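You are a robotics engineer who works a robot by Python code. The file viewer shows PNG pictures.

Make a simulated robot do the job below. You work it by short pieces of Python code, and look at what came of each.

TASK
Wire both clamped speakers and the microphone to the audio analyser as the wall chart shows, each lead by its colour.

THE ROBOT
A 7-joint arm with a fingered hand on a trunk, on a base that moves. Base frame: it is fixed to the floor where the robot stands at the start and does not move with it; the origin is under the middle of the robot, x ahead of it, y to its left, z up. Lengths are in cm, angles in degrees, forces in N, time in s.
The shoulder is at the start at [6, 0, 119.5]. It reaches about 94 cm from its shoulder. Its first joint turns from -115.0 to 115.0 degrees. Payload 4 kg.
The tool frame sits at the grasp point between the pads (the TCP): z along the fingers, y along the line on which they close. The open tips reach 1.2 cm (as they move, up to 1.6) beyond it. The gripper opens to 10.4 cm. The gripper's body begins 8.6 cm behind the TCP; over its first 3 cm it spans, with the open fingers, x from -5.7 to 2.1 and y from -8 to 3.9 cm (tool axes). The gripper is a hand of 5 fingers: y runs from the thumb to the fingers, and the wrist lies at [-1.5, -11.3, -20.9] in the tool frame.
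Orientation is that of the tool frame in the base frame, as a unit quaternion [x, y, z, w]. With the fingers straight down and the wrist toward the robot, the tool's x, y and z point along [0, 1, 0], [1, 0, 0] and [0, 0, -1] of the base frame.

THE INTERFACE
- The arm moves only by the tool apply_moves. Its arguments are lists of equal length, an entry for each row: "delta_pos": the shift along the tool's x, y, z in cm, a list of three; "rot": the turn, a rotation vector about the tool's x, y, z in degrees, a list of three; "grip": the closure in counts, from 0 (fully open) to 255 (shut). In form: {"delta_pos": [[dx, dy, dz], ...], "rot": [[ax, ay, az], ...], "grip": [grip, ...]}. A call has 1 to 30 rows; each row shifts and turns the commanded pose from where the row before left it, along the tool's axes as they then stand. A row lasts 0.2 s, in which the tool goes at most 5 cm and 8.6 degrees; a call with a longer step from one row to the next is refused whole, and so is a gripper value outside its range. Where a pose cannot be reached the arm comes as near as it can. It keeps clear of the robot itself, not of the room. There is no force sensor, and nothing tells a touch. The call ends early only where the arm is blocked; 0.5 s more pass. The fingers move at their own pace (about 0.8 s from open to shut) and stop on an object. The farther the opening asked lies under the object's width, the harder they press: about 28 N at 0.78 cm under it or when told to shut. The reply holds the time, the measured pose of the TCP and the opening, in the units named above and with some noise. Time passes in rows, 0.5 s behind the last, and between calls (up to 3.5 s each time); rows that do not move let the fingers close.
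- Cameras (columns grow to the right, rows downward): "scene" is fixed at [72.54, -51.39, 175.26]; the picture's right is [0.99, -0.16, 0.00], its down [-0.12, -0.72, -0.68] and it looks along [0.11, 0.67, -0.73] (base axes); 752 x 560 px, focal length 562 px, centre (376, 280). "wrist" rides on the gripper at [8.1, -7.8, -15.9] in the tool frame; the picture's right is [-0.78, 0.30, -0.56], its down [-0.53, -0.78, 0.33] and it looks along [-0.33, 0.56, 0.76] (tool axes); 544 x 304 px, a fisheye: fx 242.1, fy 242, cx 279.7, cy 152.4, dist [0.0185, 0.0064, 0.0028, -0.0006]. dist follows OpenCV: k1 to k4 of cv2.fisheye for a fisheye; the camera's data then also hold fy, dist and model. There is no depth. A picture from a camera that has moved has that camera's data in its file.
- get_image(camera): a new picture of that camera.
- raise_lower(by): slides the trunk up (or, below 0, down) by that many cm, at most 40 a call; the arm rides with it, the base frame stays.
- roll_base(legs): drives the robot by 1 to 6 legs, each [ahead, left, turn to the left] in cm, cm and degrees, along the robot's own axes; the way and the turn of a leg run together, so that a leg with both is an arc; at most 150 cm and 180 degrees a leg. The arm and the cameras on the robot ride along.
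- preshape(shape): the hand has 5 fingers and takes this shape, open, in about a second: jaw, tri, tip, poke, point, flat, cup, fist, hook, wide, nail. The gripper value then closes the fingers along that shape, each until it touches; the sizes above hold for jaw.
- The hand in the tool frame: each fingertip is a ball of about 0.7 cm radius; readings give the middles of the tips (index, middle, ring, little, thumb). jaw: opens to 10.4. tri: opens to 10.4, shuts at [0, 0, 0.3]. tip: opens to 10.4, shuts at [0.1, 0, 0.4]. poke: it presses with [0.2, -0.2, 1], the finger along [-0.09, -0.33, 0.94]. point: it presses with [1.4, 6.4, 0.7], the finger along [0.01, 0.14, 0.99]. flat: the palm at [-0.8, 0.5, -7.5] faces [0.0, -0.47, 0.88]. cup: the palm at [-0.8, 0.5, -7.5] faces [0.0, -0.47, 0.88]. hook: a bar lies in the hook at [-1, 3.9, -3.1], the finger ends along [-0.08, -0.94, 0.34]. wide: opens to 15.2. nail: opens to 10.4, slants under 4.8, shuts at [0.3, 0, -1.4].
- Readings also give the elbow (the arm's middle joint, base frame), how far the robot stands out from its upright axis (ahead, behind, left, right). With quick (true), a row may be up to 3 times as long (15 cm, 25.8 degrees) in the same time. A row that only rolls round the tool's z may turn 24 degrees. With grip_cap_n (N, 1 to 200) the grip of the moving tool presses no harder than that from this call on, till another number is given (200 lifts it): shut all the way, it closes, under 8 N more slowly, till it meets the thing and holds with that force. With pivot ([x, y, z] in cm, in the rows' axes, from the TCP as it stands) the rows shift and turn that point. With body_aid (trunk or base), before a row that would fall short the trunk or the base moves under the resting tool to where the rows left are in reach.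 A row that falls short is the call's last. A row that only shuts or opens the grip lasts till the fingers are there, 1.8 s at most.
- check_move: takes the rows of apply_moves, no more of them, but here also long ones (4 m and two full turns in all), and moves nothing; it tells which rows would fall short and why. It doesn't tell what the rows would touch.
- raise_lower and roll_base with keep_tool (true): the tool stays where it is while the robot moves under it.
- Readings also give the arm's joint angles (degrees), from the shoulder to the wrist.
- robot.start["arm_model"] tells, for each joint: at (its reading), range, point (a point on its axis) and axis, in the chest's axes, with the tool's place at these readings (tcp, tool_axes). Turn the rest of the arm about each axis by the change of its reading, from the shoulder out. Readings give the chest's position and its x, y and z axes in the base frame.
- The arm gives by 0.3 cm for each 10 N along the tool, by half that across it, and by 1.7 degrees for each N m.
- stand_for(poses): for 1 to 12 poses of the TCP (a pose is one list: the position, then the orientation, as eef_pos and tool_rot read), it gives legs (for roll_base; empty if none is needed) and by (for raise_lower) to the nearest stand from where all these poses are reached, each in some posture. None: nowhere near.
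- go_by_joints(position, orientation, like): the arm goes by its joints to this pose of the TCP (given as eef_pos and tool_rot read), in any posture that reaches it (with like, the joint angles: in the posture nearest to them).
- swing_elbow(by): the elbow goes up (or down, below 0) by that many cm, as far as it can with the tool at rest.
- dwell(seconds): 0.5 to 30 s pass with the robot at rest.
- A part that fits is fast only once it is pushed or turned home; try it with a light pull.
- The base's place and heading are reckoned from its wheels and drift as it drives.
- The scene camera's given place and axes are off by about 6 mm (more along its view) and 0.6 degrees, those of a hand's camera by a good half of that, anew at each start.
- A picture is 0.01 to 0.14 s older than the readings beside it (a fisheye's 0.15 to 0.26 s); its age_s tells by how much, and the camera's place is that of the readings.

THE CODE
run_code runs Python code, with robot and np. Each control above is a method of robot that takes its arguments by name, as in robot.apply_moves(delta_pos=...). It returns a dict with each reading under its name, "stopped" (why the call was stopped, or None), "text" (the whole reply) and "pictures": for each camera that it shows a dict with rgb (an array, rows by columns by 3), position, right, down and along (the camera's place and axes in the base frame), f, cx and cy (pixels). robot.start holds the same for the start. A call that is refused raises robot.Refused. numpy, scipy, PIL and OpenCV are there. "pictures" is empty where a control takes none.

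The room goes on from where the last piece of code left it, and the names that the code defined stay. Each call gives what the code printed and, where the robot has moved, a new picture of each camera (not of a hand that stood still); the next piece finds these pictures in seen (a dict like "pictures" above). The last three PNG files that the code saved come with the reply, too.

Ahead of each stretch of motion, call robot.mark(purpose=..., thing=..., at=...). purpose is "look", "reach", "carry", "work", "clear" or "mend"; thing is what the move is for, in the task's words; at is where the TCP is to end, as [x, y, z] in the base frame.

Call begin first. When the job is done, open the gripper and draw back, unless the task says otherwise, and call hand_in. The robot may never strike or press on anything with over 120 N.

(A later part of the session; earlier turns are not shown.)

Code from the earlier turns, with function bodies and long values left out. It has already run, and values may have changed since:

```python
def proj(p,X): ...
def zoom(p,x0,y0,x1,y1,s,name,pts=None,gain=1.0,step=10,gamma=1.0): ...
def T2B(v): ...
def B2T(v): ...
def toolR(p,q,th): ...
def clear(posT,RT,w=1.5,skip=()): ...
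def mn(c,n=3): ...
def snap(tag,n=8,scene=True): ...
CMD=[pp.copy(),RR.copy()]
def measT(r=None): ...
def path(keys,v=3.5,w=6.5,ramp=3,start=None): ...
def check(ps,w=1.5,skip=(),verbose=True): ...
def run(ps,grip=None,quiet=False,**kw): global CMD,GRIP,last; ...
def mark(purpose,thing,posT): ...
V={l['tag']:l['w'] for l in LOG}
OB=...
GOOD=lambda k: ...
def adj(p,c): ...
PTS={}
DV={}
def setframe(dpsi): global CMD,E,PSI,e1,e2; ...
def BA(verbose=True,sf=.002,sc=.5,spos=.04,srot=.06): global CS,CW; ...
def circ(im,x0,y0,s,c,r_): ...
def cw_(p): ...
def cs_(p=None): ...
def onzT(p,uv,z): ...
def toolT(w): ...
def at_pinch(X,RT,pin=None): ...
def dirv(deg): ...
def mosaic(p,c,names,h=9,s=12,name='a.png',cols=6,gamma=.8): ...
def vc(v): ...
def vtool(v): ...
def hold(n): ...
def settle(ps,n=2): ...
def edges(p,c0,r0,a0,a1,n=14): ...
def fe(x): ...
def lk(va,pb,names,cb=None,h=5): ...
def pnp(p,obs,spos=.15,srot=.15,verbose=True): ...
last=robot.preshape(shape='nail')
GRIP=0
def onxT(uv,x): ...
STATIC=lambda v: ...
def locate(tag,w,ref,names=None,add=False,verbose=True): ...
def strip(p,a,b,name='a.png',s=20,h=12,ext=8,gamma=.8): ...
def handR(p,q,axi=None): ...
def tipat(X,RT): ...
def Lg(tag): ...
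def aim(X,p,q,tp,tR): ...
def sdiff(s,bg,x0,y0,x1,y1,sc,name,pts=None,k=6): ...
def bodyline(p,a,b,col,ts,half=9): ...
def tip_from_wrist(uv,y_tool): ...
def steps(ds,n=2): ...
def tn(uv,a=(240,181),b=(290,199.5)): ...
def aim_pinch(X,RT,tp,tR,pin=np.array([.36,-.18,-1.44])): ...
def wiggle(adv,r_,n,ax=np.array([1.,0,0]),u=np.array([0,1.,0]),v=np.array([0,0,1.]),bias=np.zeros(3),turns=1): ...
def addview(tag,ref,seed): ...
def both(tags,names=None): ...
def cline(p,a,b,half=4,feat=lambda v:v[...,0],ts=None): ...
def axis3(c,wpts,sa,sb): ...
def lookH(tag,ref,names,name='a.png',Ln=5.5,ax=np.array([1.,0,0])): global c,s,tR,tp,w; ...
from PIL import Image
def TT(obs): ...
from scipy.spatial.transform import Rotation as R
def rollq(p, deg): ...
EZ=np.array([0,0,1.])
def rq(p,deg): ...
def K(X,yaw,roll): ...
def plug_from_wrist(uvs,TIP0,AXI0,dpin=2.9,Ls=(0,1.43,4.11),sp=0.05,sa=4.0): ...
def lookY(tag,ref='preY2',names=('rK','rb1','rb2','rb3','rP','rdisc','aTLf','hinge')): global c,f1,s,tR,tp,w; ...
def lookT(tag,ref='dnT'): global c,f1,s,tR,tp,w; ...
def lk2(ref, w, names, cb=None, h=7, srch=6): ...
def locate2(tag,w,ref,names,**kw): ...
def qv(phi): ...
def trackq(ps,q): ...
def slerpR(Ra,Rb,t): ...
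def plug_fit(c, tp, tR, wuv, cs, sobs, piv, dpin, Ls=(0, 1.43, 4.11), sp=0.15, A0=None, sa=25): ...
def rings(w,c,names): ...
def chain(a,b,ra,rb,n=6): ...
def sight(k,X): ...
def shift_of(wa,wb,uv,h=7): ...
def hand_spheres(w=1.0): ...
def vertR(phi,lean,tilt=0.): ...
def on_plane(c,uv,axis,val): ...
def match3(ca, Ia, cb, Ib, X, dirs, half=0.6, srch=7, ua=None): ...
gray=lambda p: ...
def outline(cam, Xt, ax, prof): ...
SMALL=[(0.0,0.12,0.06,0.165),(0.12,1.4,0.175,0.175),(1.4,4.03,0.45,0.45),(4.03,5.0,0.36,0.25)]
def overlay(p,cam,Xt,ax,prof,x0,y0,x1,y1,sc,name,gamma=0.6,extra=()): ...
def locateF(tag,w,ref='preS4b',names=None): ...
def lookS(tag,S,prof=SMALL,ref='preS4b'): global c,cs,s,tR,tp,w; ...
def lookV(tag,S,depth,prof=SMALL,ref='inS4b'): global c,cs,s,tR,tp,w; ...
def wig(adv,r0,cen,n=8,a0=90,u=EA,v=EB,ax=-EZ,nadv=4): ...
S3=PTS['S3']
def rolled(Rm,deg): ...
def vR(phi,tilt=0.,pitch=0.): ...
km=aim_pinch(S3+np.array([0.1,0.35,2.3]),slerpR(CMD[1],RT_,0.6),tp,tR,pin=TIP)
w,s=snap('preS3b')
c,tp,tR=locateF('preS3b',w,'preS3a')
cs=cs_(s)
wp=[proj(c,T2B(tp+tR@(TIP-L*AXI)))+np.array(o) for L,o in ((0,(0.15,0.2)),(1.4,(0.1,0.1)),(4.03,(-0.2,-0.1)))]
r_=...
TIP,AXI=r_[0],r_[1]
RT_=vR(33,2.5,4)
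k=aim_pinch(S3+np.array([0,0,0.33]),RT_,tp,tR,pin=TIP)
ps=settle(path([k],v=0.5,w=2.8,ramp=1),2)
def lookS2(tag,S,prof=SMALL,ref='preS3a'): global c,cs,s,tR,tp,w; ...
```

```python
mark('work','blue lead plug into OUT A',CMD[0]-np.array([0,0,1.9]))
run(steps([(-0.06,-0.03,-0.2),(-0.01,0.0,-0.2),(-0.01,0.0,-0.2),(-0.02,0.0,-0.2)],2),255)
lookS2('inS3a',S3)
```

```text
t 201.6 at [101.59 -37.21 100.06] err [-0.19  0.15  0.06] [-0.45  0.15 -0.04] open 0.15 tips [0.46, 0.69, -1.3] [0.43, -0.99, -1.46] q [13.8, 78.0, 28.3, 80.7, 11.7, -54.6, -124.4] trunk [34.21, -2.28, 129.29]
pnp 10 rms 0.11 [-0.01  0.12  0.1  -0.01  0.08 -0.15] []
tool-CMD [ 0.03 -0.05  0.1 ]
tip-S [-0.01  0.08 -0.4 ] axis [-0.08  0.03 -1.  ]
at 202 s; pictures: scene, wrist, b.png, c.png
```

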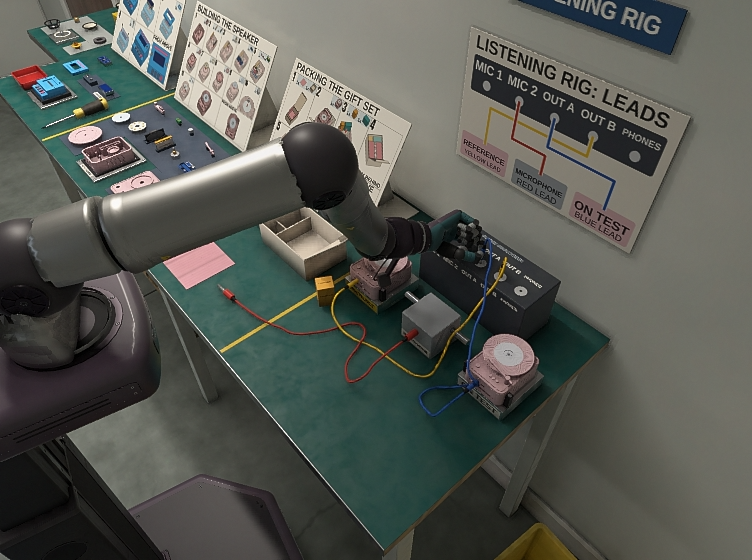

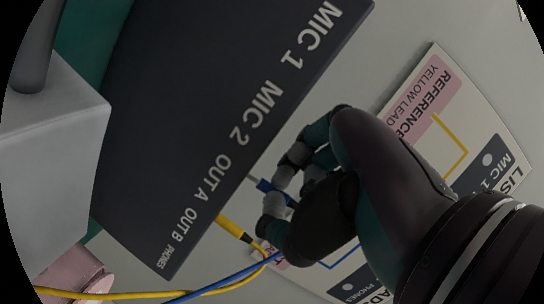

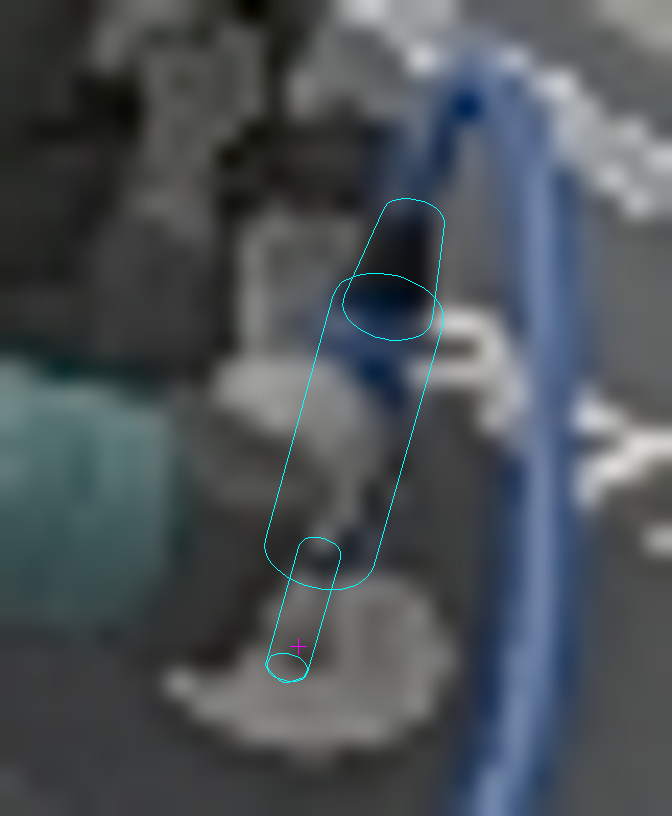

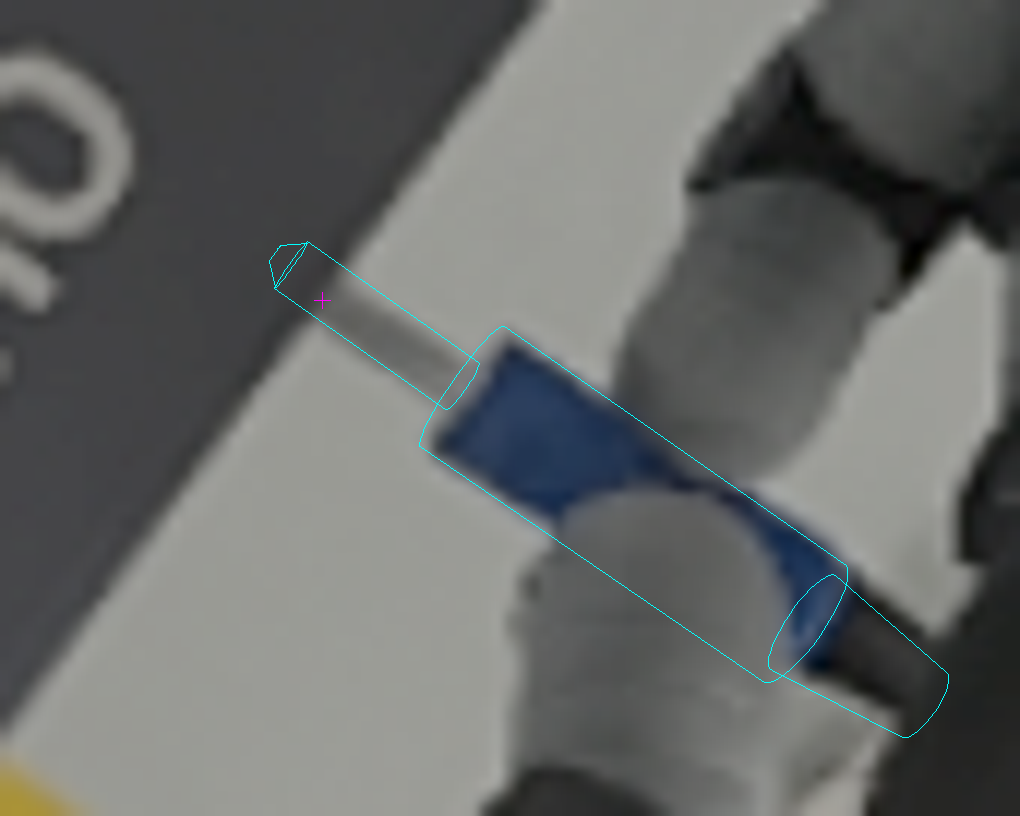

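```python
PV=np.array([0.28,-0.33,-1.17])
print('pinch now',tp+tR@PV-S3)
R0=CMD[1].copy(); X0=tp+tR@PV
R1=vertR(33,23,2); X1=S3+np.array([0,0,1.95])
offs=tp-CMD[0]
ps=[]
for f_,g_ in [(0.0,0.35),(0.12,0.65),(0.35,0.8),(0.6,0.9),(0.82,0.96),(1.0,1.0)]:
    Rk=slerpR(R0,R1,f_); Xk=X0+(X1-X0)*g_
    ps.append((Xk-Rk@PV-offs,Rk))
ps=settle(ps,2); check(ps,0.3)
run(ps,255)
lookV('inS3b',S3,0.9,ref='preS3a')
```

```text
pinch now [ 0.26 -0.05  2.46]
8 rows [('an', 0.7), ('lid', 1.6), ('refd', 3.0), ('ref', 3.4)] every row is in reach
fingertips at the last pose, as now bent (base frame): [[104.5, 24.8, 99.4], [100.7, 25.6, 102.5], [100.7, 25.5, 104.3], [100.7, 25.3, 105.5], [103.6, 23.3, 99.7]]
t 203.3 at [101.54 -37.46  99.49] err [ 0.04 -0.16  0.19] [-0.27 -0.04 -0.19] open 0.08 tips [0.46, 0.69, -1.3] [0.43, -0.99, -1.46] q [19.0, 77.9, 33.3, 81.7, 9.5, -49.6, -115.7] trunk [34.28, -2.4, 129.39]
pnp 10 rms 0.11 [ 0.13  0.16  0.15  0.01  0.17 -0.29] []
tool-CMD [ 0.1  -0.28  0.21]
pinch [ 0.07 -0.23  2.05]
at 203 s; pictures: scene, wrist, b.png, c.png
```

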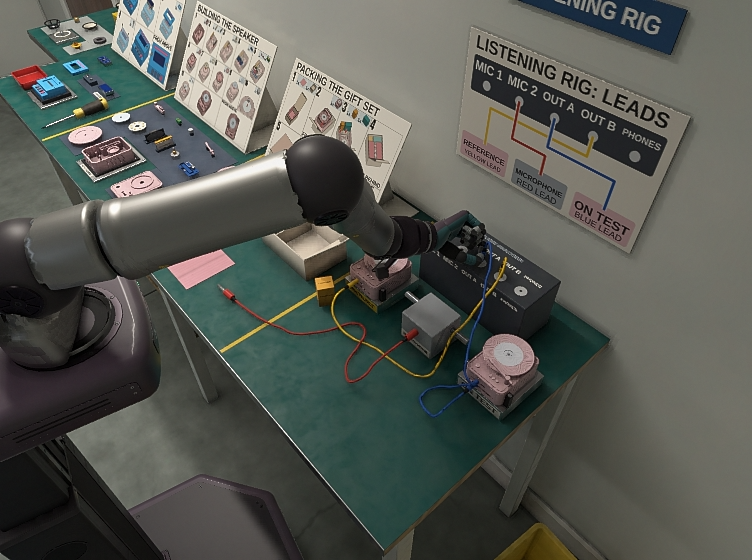

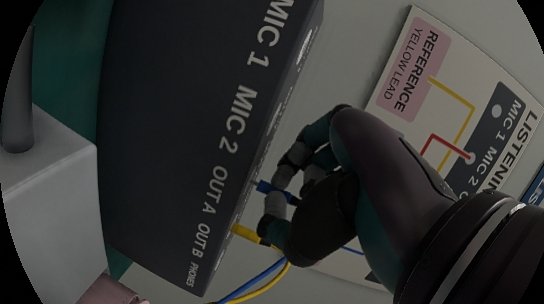

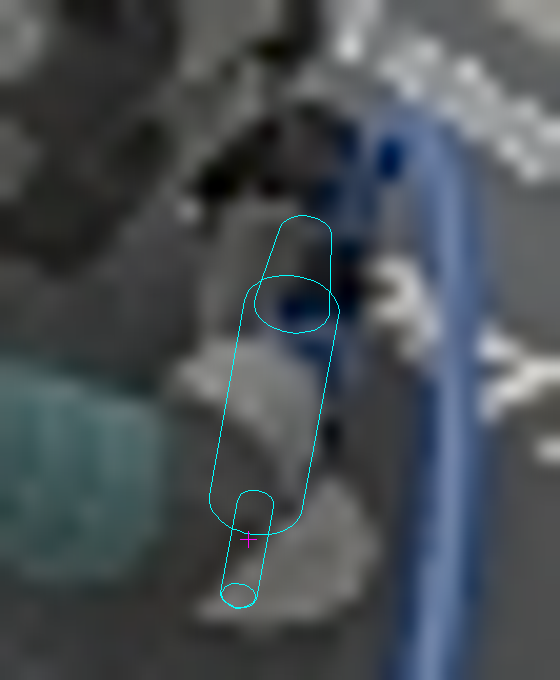

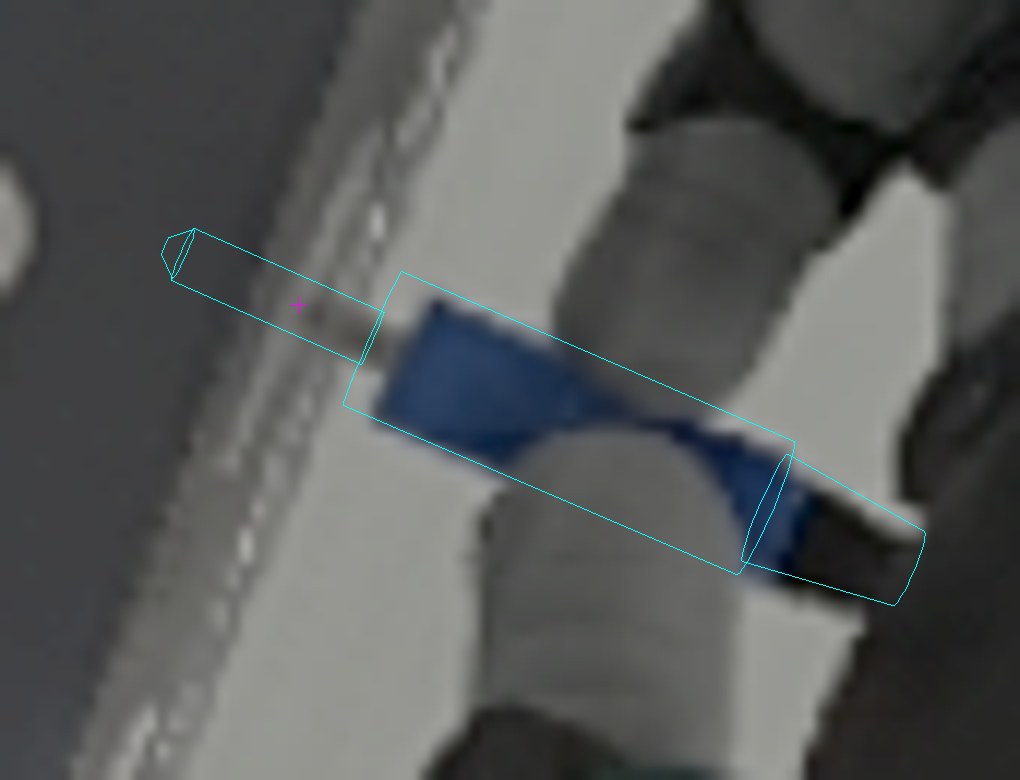

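```python
ps=steps([(-0.1,0.2,-0.1),(-0.03,0.0,-0.25),(-0.03,-0.02,-0.25),(-0.03,-0.02,-0.22),(-0.02,-0.02,-0.2)],0)
keep=[CMD[0].copy(),CMD[1].copy()]
Pe=ps[-1][0]
for i in range(8):
    a_=np.radians(135+45*i); ps.append((Pe+np.array([0.19*np.cos(a_),0.19*np.sin(a_),-0.3*min((i+1)/5,1)]),CMD[1].copy()))
ps.append((Pe+np.array([0,0,-0.3]),CMD[1].copy())); ps=settle(ps,1)
run(ps,255,grip_cap_n=28)
lookV('inS3c',S3,1.4,ref='preS3a')
```

```text
t 206.4 at [101.42 -37.38  98.57] err [ 0.13 -0.22  0.59] [-0.34 -0.34 -0.21] open 0.04 tips [0.46, 0.69, -1.3] [0.07, -1.02, -1.43] q [19.0, 80.0, 33.8, 80.6, 8.3, -50.4, -115.7] trunk [34.14, -2.37, 129.62]
pnp 10 rms 0.12 [ 0.05  0.1   0.3   0.03  0.1  -0.12] []
tool-CMD [ 0.24 -0.23  0.58]
pinch [ 0.   -0.04  1.1 ]
at 206 s; pictures: scene, wrist, b.png, c.png
```

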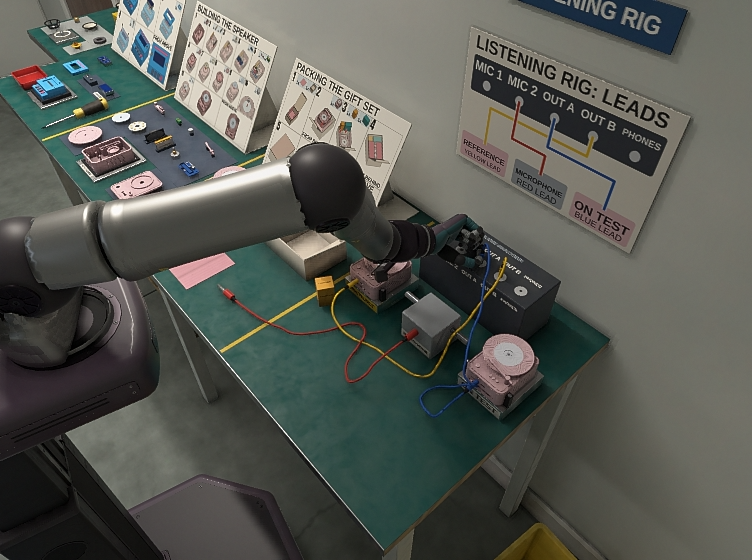

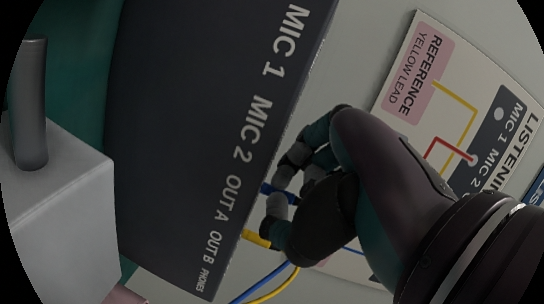

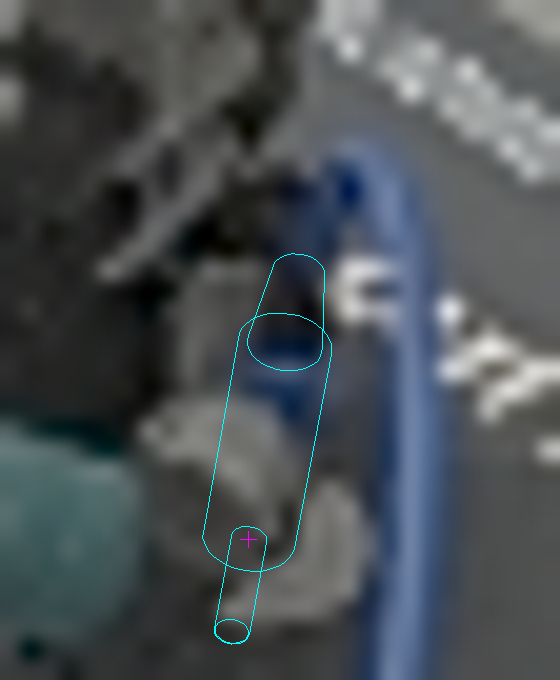

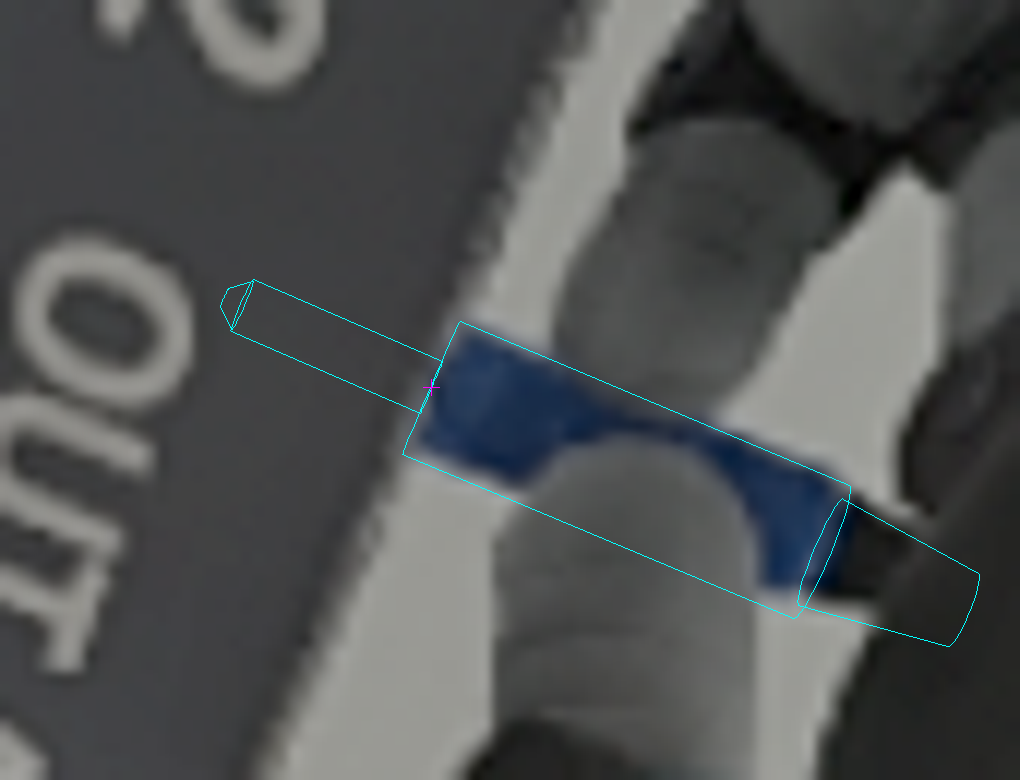

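```python
run(wig(0.16,0.13,(0,0,0),n=6,a0=200,nadv=2),255)
lookV('inS3d',S3,1.4,ref='preS3a')
```

```text
t 208.1 at [101.41 -37.39  98.56] err [ 0.12 -0.22  0.74] [-0.27 -0.49 -0.26] open 0.12 tips [0.46, 0.69, -1.3] [0.19, -0.99, -1.51] q [18.9, 80.0, 33.6, 80.5, 8.1, -50.5, -115.4] trunk [34.11, -2.37, 129.62]
pnp 10 rms 0.13 [ 0.15  0.19  0.29  0.02  0.12 -0.12] []
tool-CMD [ 0.25 -0.25  0.72]
pinch [ 0.01 -0.06  1.08]
at 208 s; pictures: scene, wrist, b.png, c.png
```

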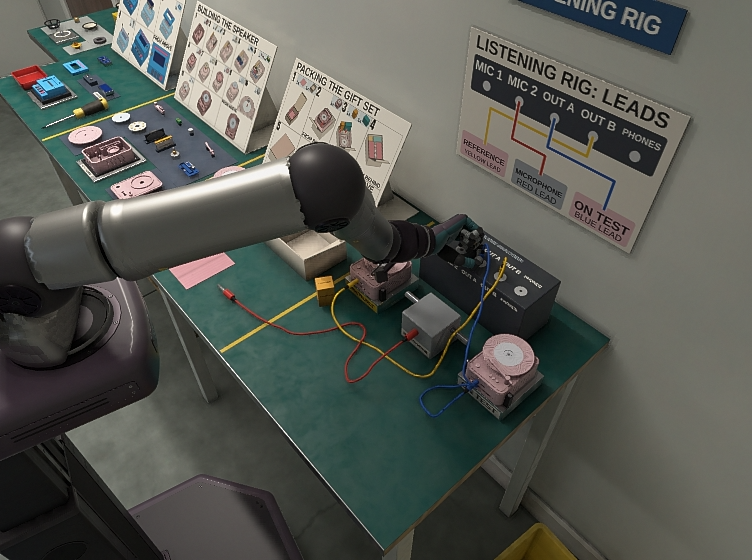

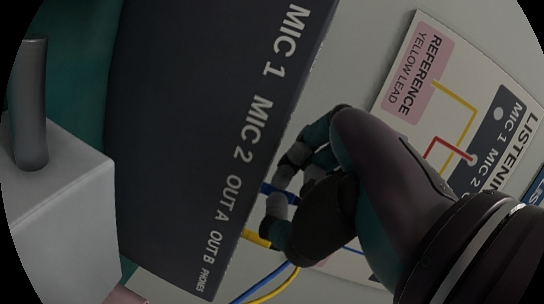

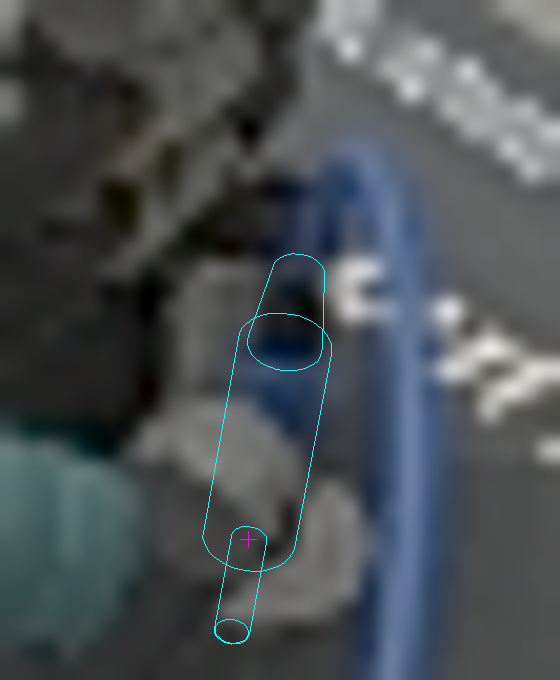

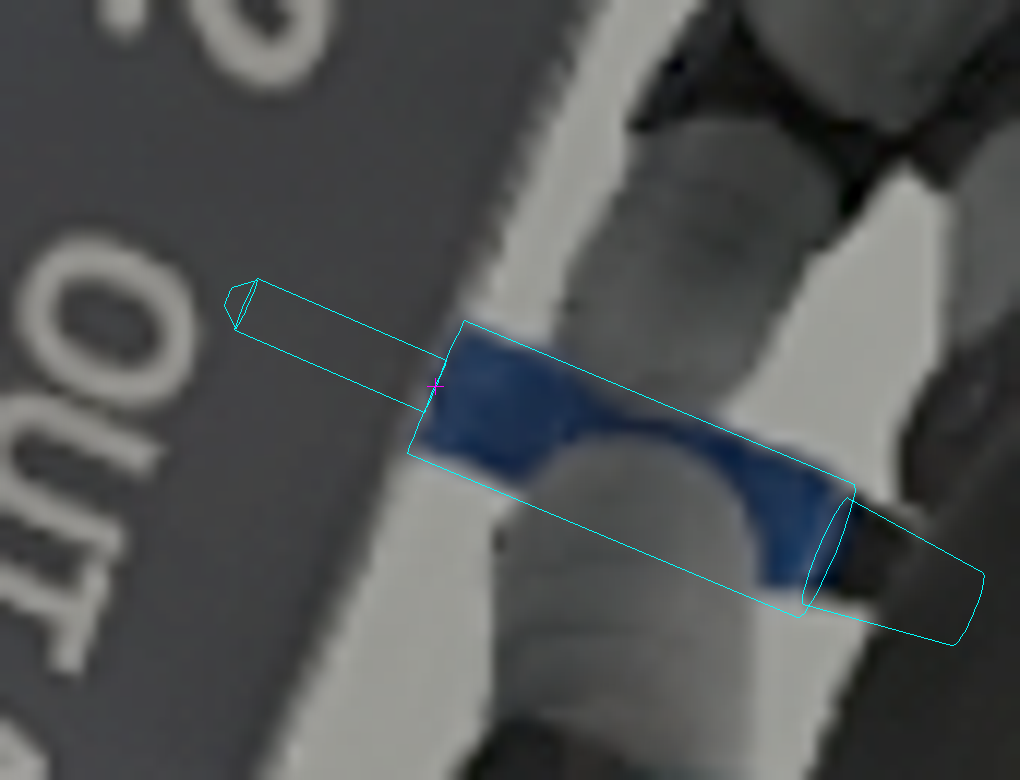

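```python
run(steps([(0.06,-0.02,0.35),(0.06,-0.02,0.35),(0.05,-0.02,0.25)],2),255)
lookV('inS3e',S3,1.4,ref='preS3a')
im3,fR=strip(s,(217.6,284),(232,297.5),'a.png',s=32,h=7,ext=9,gamma=0.7)
```

```text
t 209.5 at [101.36 -37.37  98.6 ] err [-0.11 -0.14 -0.17] [-0.09  0.   -0.12] open 0.12 tips [0.46, 0.69, -1.3] [0.23, -1.0, -1.53] q [19.0, 79.2, 33.4, 81.3, 8.6, -50.1, -115.5] trunk [34.35, -2.31, 129.6]
pnp 10 rms 0.1 [ 0.08  0.05  0.15  0.04  0.11 -0.14] []
tool-CMD [ 0.06 -0.23 -0.1 ]
pinch [-0.01 -0.1   1.22]
at 210 s; pictures: scene, wrist, b.png, c.png, a.png
```

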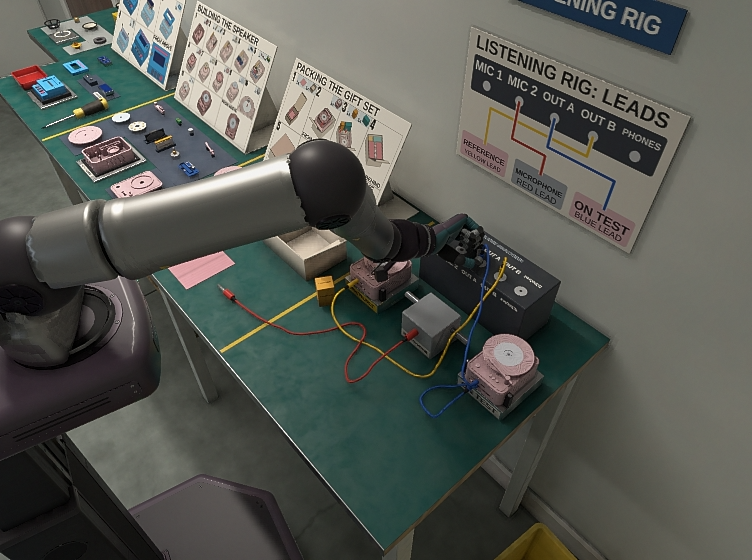

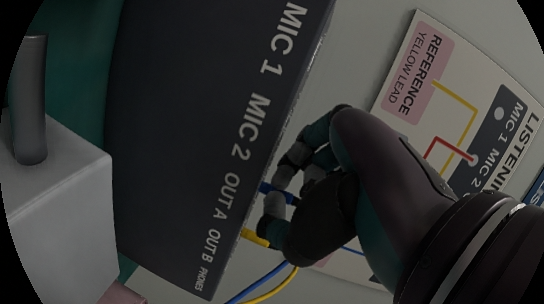

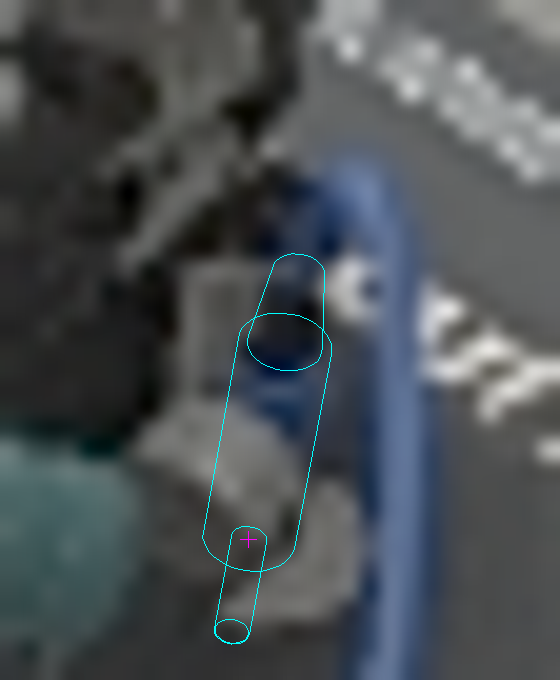

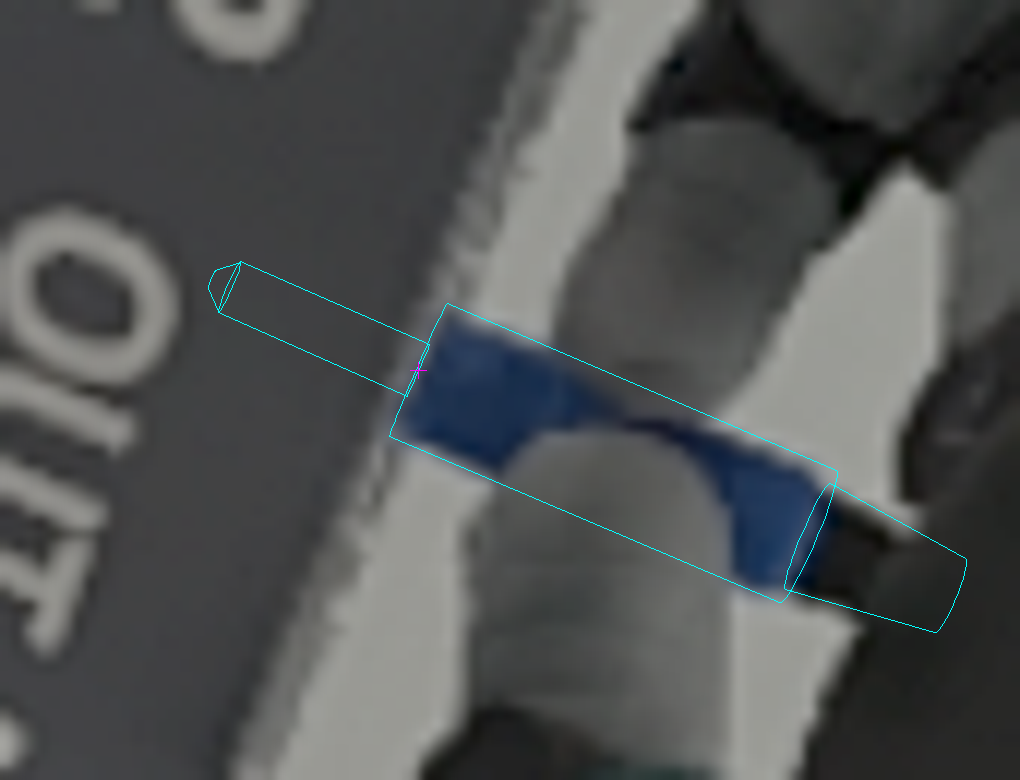

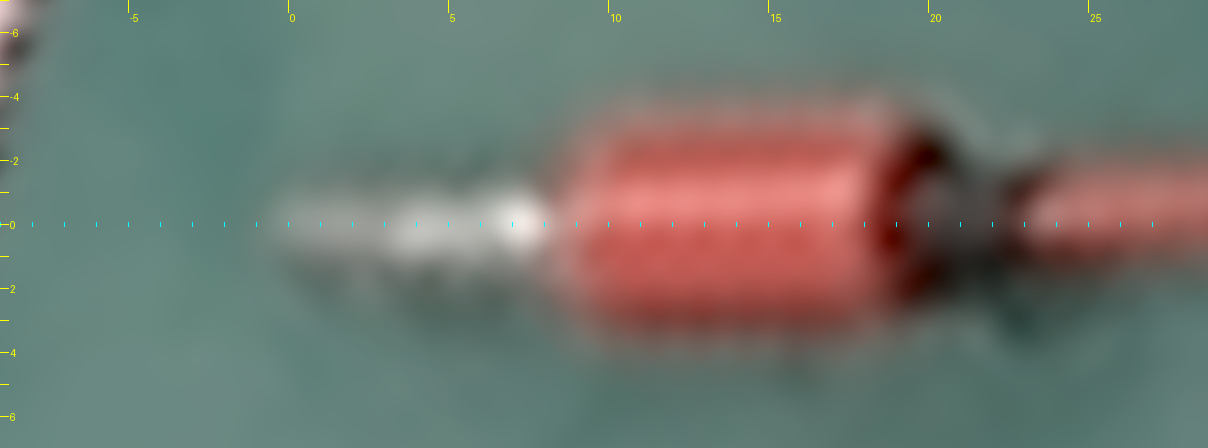

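```python
ZR=86.05
PTS['R1t']=onzT(cs,fR(-0.2,0.3),ZR); PTS['R1f']=onzT(cs,fR(9.8,0.0),ZR); PTS['R1r']=onzT(cs,fR(19.5,-0.1),ZR)
dB=PTS['R1t']-PTS['R1r']; yawR=np.degrees(np.arctan2(dB[1],dB[0])); print(PTS['R1t'],PTS['R1f'],PTS['R1r'],np.linalg.norm(dB),yawR)
overlay(V['hovB1'],vc('hovB1'),PTS['R1t'],dirv(yawR),[(0,0.25,0.1,0.3),(0.25,2.95,0.32,0.32),(2.95,5.55,0.68,0.68),(5.55,6.55,0.5,0.28)],90,85,135,120,22,'a.png')
pR=dirv(yawR); XR=PTS['R1r']+1.2*pR
P0,R0=CMD[0].copy(),CMD[1].copy(); qq=qv(33)
RR1=toolR(dirv(yawR-4),EZ,27)
hov=at_pinch(np.array([XR[0],XR[1],89.6]),RR1)
ka=(P0+1.9*qq+np.array([0,0,1.4]),R0)
kb=(P0+3.2*qq+np.array([-2.0,0.3,6.5]),slerpR(R0,RR1,0.15))
kc=at_pinch(np.array([84,-30,108.]),slerpR(R0,RR1,0.55))
kd=at_pinch(np.array([70,-19,103.]),slerpR(R0,RR1,0.88))
ke=at_pinch(np.array([65.8,-5,95.]),RR1)
psR=settle(path([ka,kb,kc,kd,ke,hov],v=3.2,w=6.0,ramp=4),2)
check(psR,2.8)
print([round(float(clear(k[0],k[1],2.8)['lid']),1) for k in psR])
for t_ in ['grR2b','liftR2b','preM2','preM4','inM2','inM4']:
    r0=Lg(t_)['r']; print(t_,r0['opening'],np.array(r0['fingertips'])[[0,4]].tolist())
```

```text
[62.69  3.73 86.05] [62.89  0.93 86.05] [63.05 -1.74 86.05] 5.4749135076383135 93.73951364724095
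29 rows [('lid', 0.4), ('an', 1.0), ('refd', 3.5), ('ref', 4.2)] every row is in reach
fingertips at the last pose, as now bent (base frame): [[54.0, 33.7, 91.1], [55.0, 30.5, 94.6], [55.8, 28.9, 94.5], [56.2, 27.8, 94.3], [52.7, 32.7, 91.2]]
[3.0, 2.7, 1.7, 0.4, 1.7, 3.6, 5.5, 7.3, 9.0, 8.7, 8.5, 8.0, 6.8, 5.3, 3.5, 2.2, 2.4, 3.0, 4.6, 6.0, 6.9, 7.8, 8.7, 9.6, 10.3, 10.9, 11.3, 11.3, 11.3]
grR2b 0.72 [[0.44, 1.01, -1.35], [0.28, -1.5, -1.5]]
liftR2b 0.71 [[0.32, 0.95, -1.4], [0.35, -1.34, -1.48]]
preM2 0.7 [[0.39, 0.94, -1.27], [0.35, -1.34, -1.48]]
preM4 0.7 [[0.39, 0.94, -1.27], [0.35, -1.34, -1.48]]
inM2 0.76 [[0.41, 0.92, -1.41], [0.13, -1.28, -1.66]]
inM4 0.66 [[0.42, 0.9, -1.29], [0.32, -1.39, -1.51]]
at 210 s; pictures: scene, wrist, a.png
```

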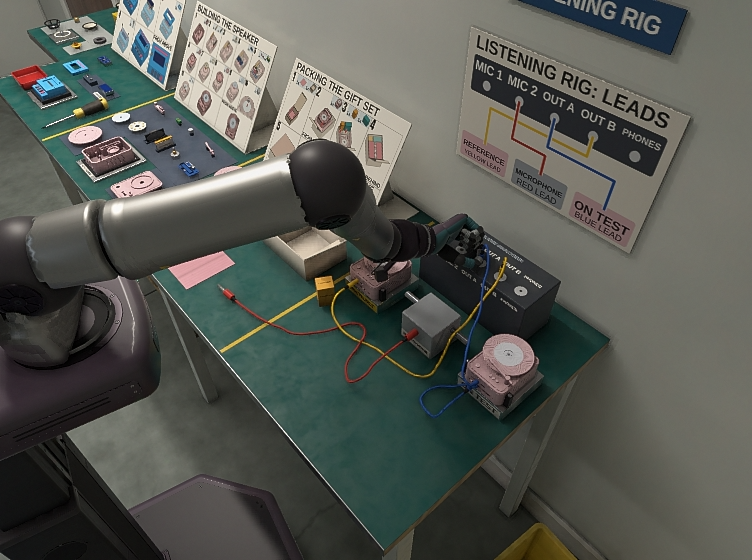

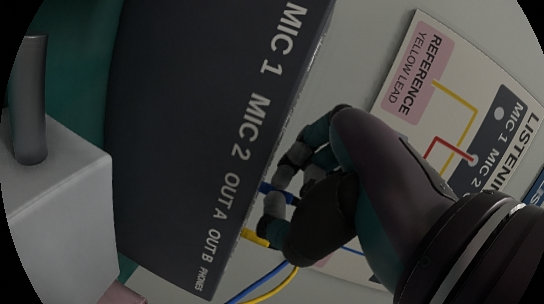

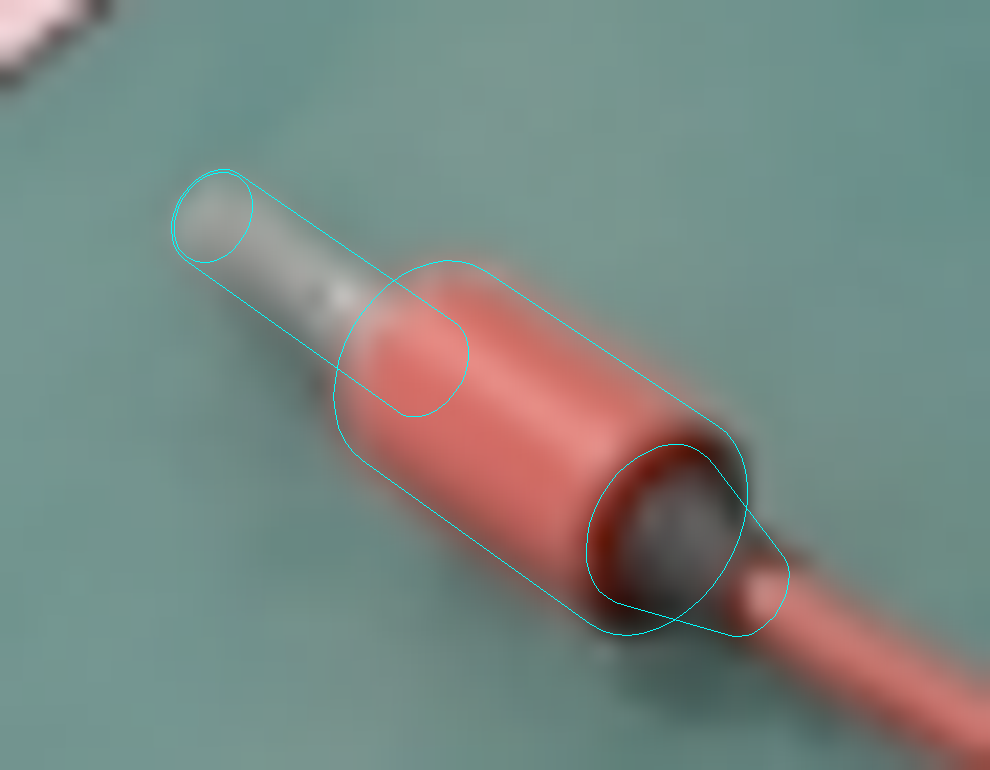

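```python
RS=R.from_rotvec([0,0,np.radians(13)]).as_matrix()@R0
Xp=P0+R0@PV
def atPV(X,Rm): return (np.array(X,float)-Rm@PV,Rm)
ka=atPV(Xp+1.9*qq+np.array([0,0,1.2]),slerpR(R0,RS,0.3))
kb=atPV(Xp+2.8*qq+np.array([-2.0,0,6.5]),slerpR(RS,RR1,0.17))
kc=at_pinch(np.array([83.5,-31,108.]),slerpR(RS,RR1,0.57))
kd=at_pinch(np.array([68.5,-20,103.]),slerpR(RS,RR1,0.9))
ke=at_pinch(np.array([63.8,-5.5,95.]),RR1)
psR=settle(path([ka,kb,kc,kd,ke,hov],v=3.3,w=6.3,ramp=4),2)
check(psR,2.8)
print([round(float(clear(k[0],k[1],2.8)['lid']),1) for k in psR])
```

```text
29 rows [('an', 0.9), ('lid', 3.2), ('refd', 3.6), ('ref', 4.2)] every row is in reach
fingertips at the last pose, as now bent (base frame): [[54.0, 33.7, 91.0], [55.0, 30.5, 94.6], [55.8, 28.8, 94.4], [56.3, 27.8, 94.3], [52.7, 32.6, 91.2]]
[3.3, 3.7, 3.6, 3.2, 4.2, 5.0, 6.5, 8.4, 9.4, 9.3, 9.3, 8.9, 7.9, 6.4, 4.8, 3.6, 3.8, 4.5, 5.8, 7.3, 8.4, 9.3, 10.1, 10.6, 10.8, 11.1, 11.3, 11.3, 11.3]
at 210 s; pictures: scene, wrist
```

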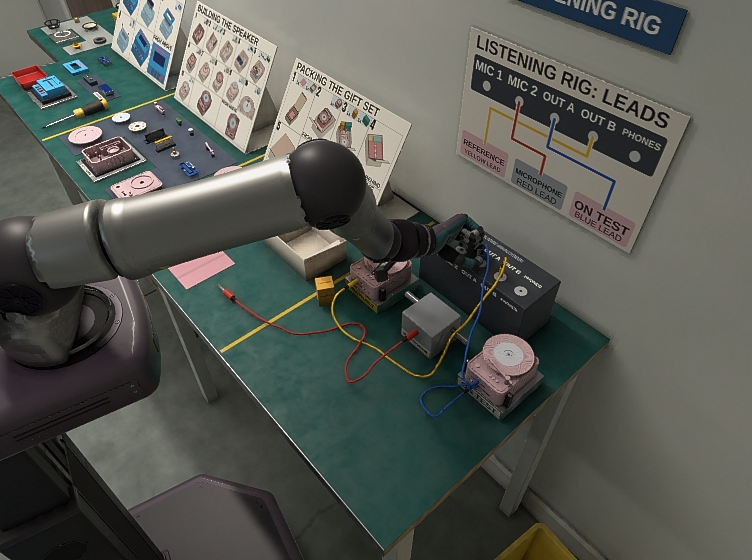

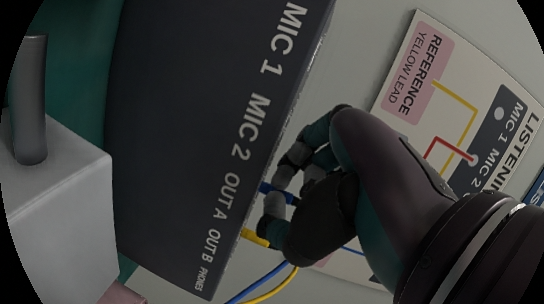

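```python
mark('clear','blue lead plug in OUT A',ka[0])
run(steps([(0,0,-0.08),(0,0,0)],0),206,quiet=True)
psR=settle(path([ka,kb,kc,kd,ke,hov],v=3.3,w=6.3,ramp=4),2)
mark('reach','red lead, free plug',psR[-1][0])
g=[206]*10+[190]*(len(psR)-10)
run(psR,g)
w,s=snap('hovR1')
cw=cw_(w)
im=mosaic(w,cw,['R1t','R1f','R1r','yl','oL','oB','oF','gFR','hinge','rK','ref','lidF'],h=12,s=9,name='a.png',cols=6)
Image.fromarray(np.clip(255*(w['rgb']/255.)**0.8,0,255).astype(np.uint8)).resize((1360,760),Image.LANCZOS).save('b.png')
```

```text
t 217.1 at [62.9  -0.6  89.59] err [-0.16  0.11 -0.24] [-0.51  0.05 -0.13] open 2.54 tips [0.19, 1.97, -1.25] [0.21, -2.08, -1.57] q [34.5, 111.5, 47.8, 128.7, -0.7, -63.7, -55.6] trunk [34.15, -2.48, 129.58]
at 217 s; pictures: scene, wrist, a.png, b.png
```

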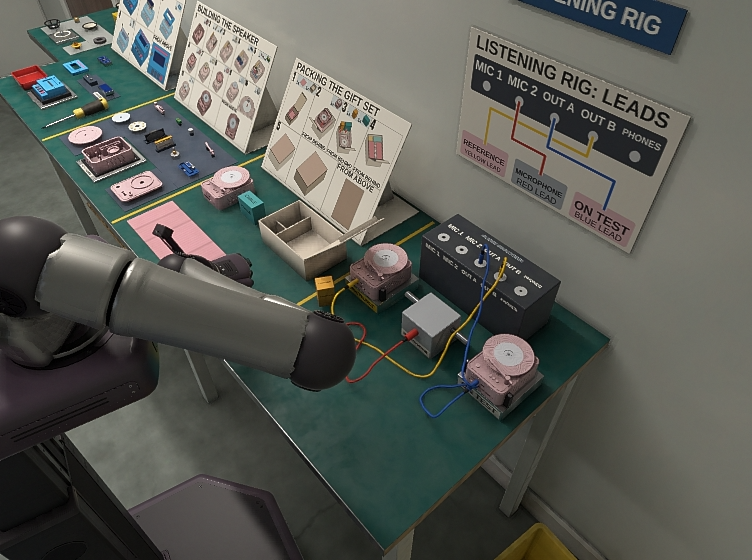

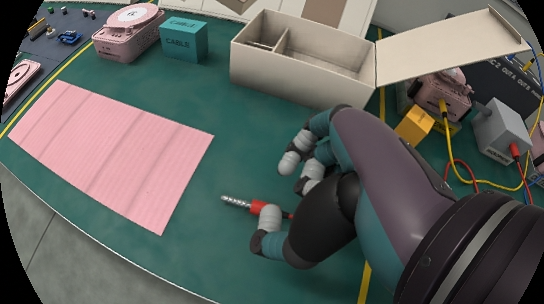

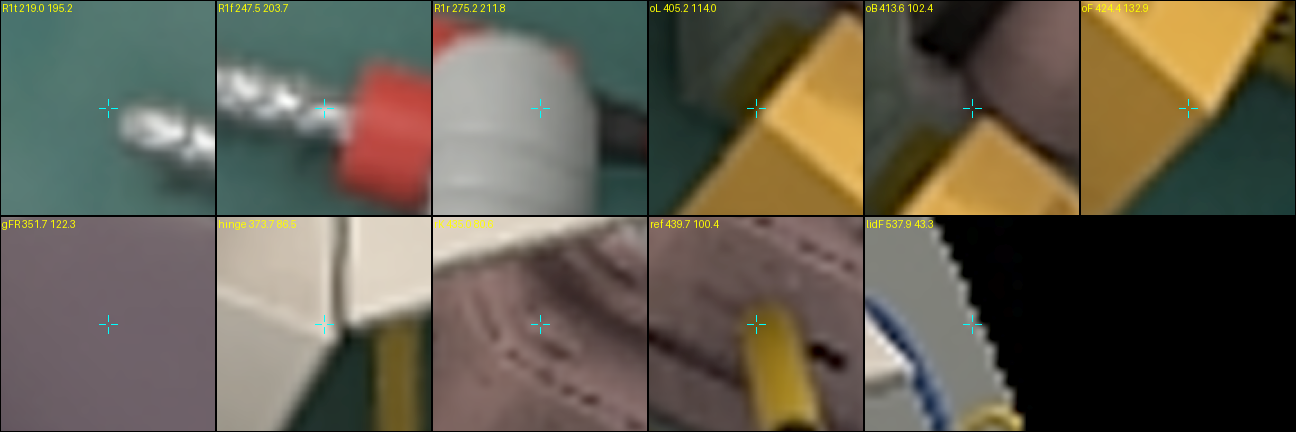

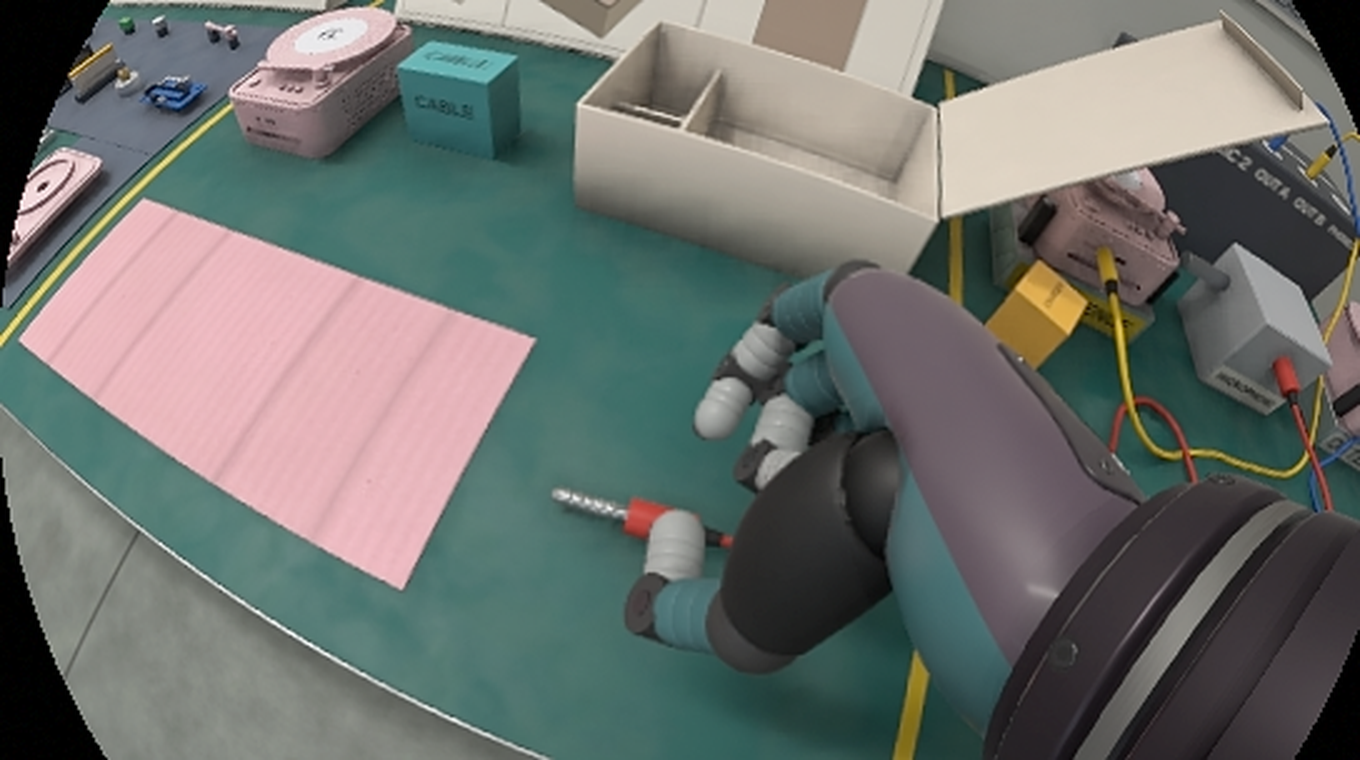

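```python
print('elbow',B2T(np.array(last['elbow'])))
ob={n:tuple(proj(cw,T2B(PTS[n]))+np.array(o)) for n,o in {'R1t':(1.3,1.3),'R1f':(2.9,1.7),'oL':(0.5,1.3),'oB':(1.7,0.9),'oF':(2.7,0.8),'hinge':(1.7,1.2)}.items()}
PTS['R1f']=PTS['R1t']-2.95*pR
V['hovR1']=w; OB['hovR1']=ob; DV['hovR1']=pnp(w,ob)
c=vc('hovR1'); tp,tR=vtool('hovR1'); print('tool-CMD',tp-CMD[0])
ft=np.array(last['fingertips'])[[0,4]]
Rt=on_plane(c,ob['R1t'],2,ZR); Rf=on_plane(c,ob['R1f'],2,ZR); Re=on_plane(c,(289,215.6),2,ZR)
pR=(Rt-Re)/np.linalg.norm(Rt-Re); print(Rt,Rf,Re,np.linalg.norm(Rt-Re),np.degrees(np.arctan2(pR[1],pR[0])))
XR=Rf-1.5*pR+0.1*np.cross(pR,EZ); XR[2]=85.68
k=aim_pinch(XR,CMD[1].copy(),tp,tR,pin=ft.mean(0)); print(XR,k[0])
up=(k[0]+np.array([0,0,1.8]),k[1])
ps=settle(path([up,k],v=1.2,w=4,ramp=2),2); check(ps,2.6)
mark('reach','red lead, free plug',k[0])
run(ps,GRIP)
w,s=snap('dnR1')
c,tp,tR=locate2('dnR1',w,'hovR1',['R1t','oL','oB','oF','hinge'])
for f_ in np.array(last['fingertips'])[[0,4]]: print(tp+tR@f_)
zoom(w,200,120,360,260,6,'a.png',gamma=0.75)
```

```text
elbow [ 55.98 -44.95 116.64]
pnp 6 rms 0.48 [-0.11 -0.08  0.07  0.06 -0.11 -0.06] [('oL', [1.1, -0.3]), ('oF', [-1.1, 0.3])]
tool-CMD [ 0.02  0.09 -0.19]
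[62.68  3.73 86.05] [62.9   0.79 86.05] [63.21 -2.9  86.05] 6.645335797396709 94.56551712629448
[63.12 -0.69 85.68] [63.16 -0.32 84.52]
8 rows [('table', -0.1), ('gift', 9.5), ('orange', 9.8), ('lid', 11.0)] every row is in reach
fingertips at the last pose, as now bent (base frame): [[55.1, 34.6, 85.7], [54.5, 31.2, 88.2], [55.1, 29.5, 88.2], [55.7, 28.4, 88.2], [51.7, 32.3, 85.8]]
t 218.8 at [63.04 -0.26 84.52] err [-0.12  0.07  0.  ] [-0.26  0.12 -0.06] open 2.57 tips [0.36, 1.94, -1.44] [0.25, -2.09, -1.51] q [29.2, 111.9, 41.4, 121.3, -7.9, -60.2, -44.9] trunk [34.12, -2.39, 129.51]
pnp 5 rms 0.66 [-0.03 -0.07 -0.02  0.08 -0.02 -0.15] [('oL', [1.4, -0.8]), ('oF', [-1.1, 0.3])]
tool-CMD [-0.07  0.14 -0.15]
[65.02 -0.52 85.81]
[60.99 -0.64 85.82]
at 219 s; pictures: scene, wrist, a.png
```

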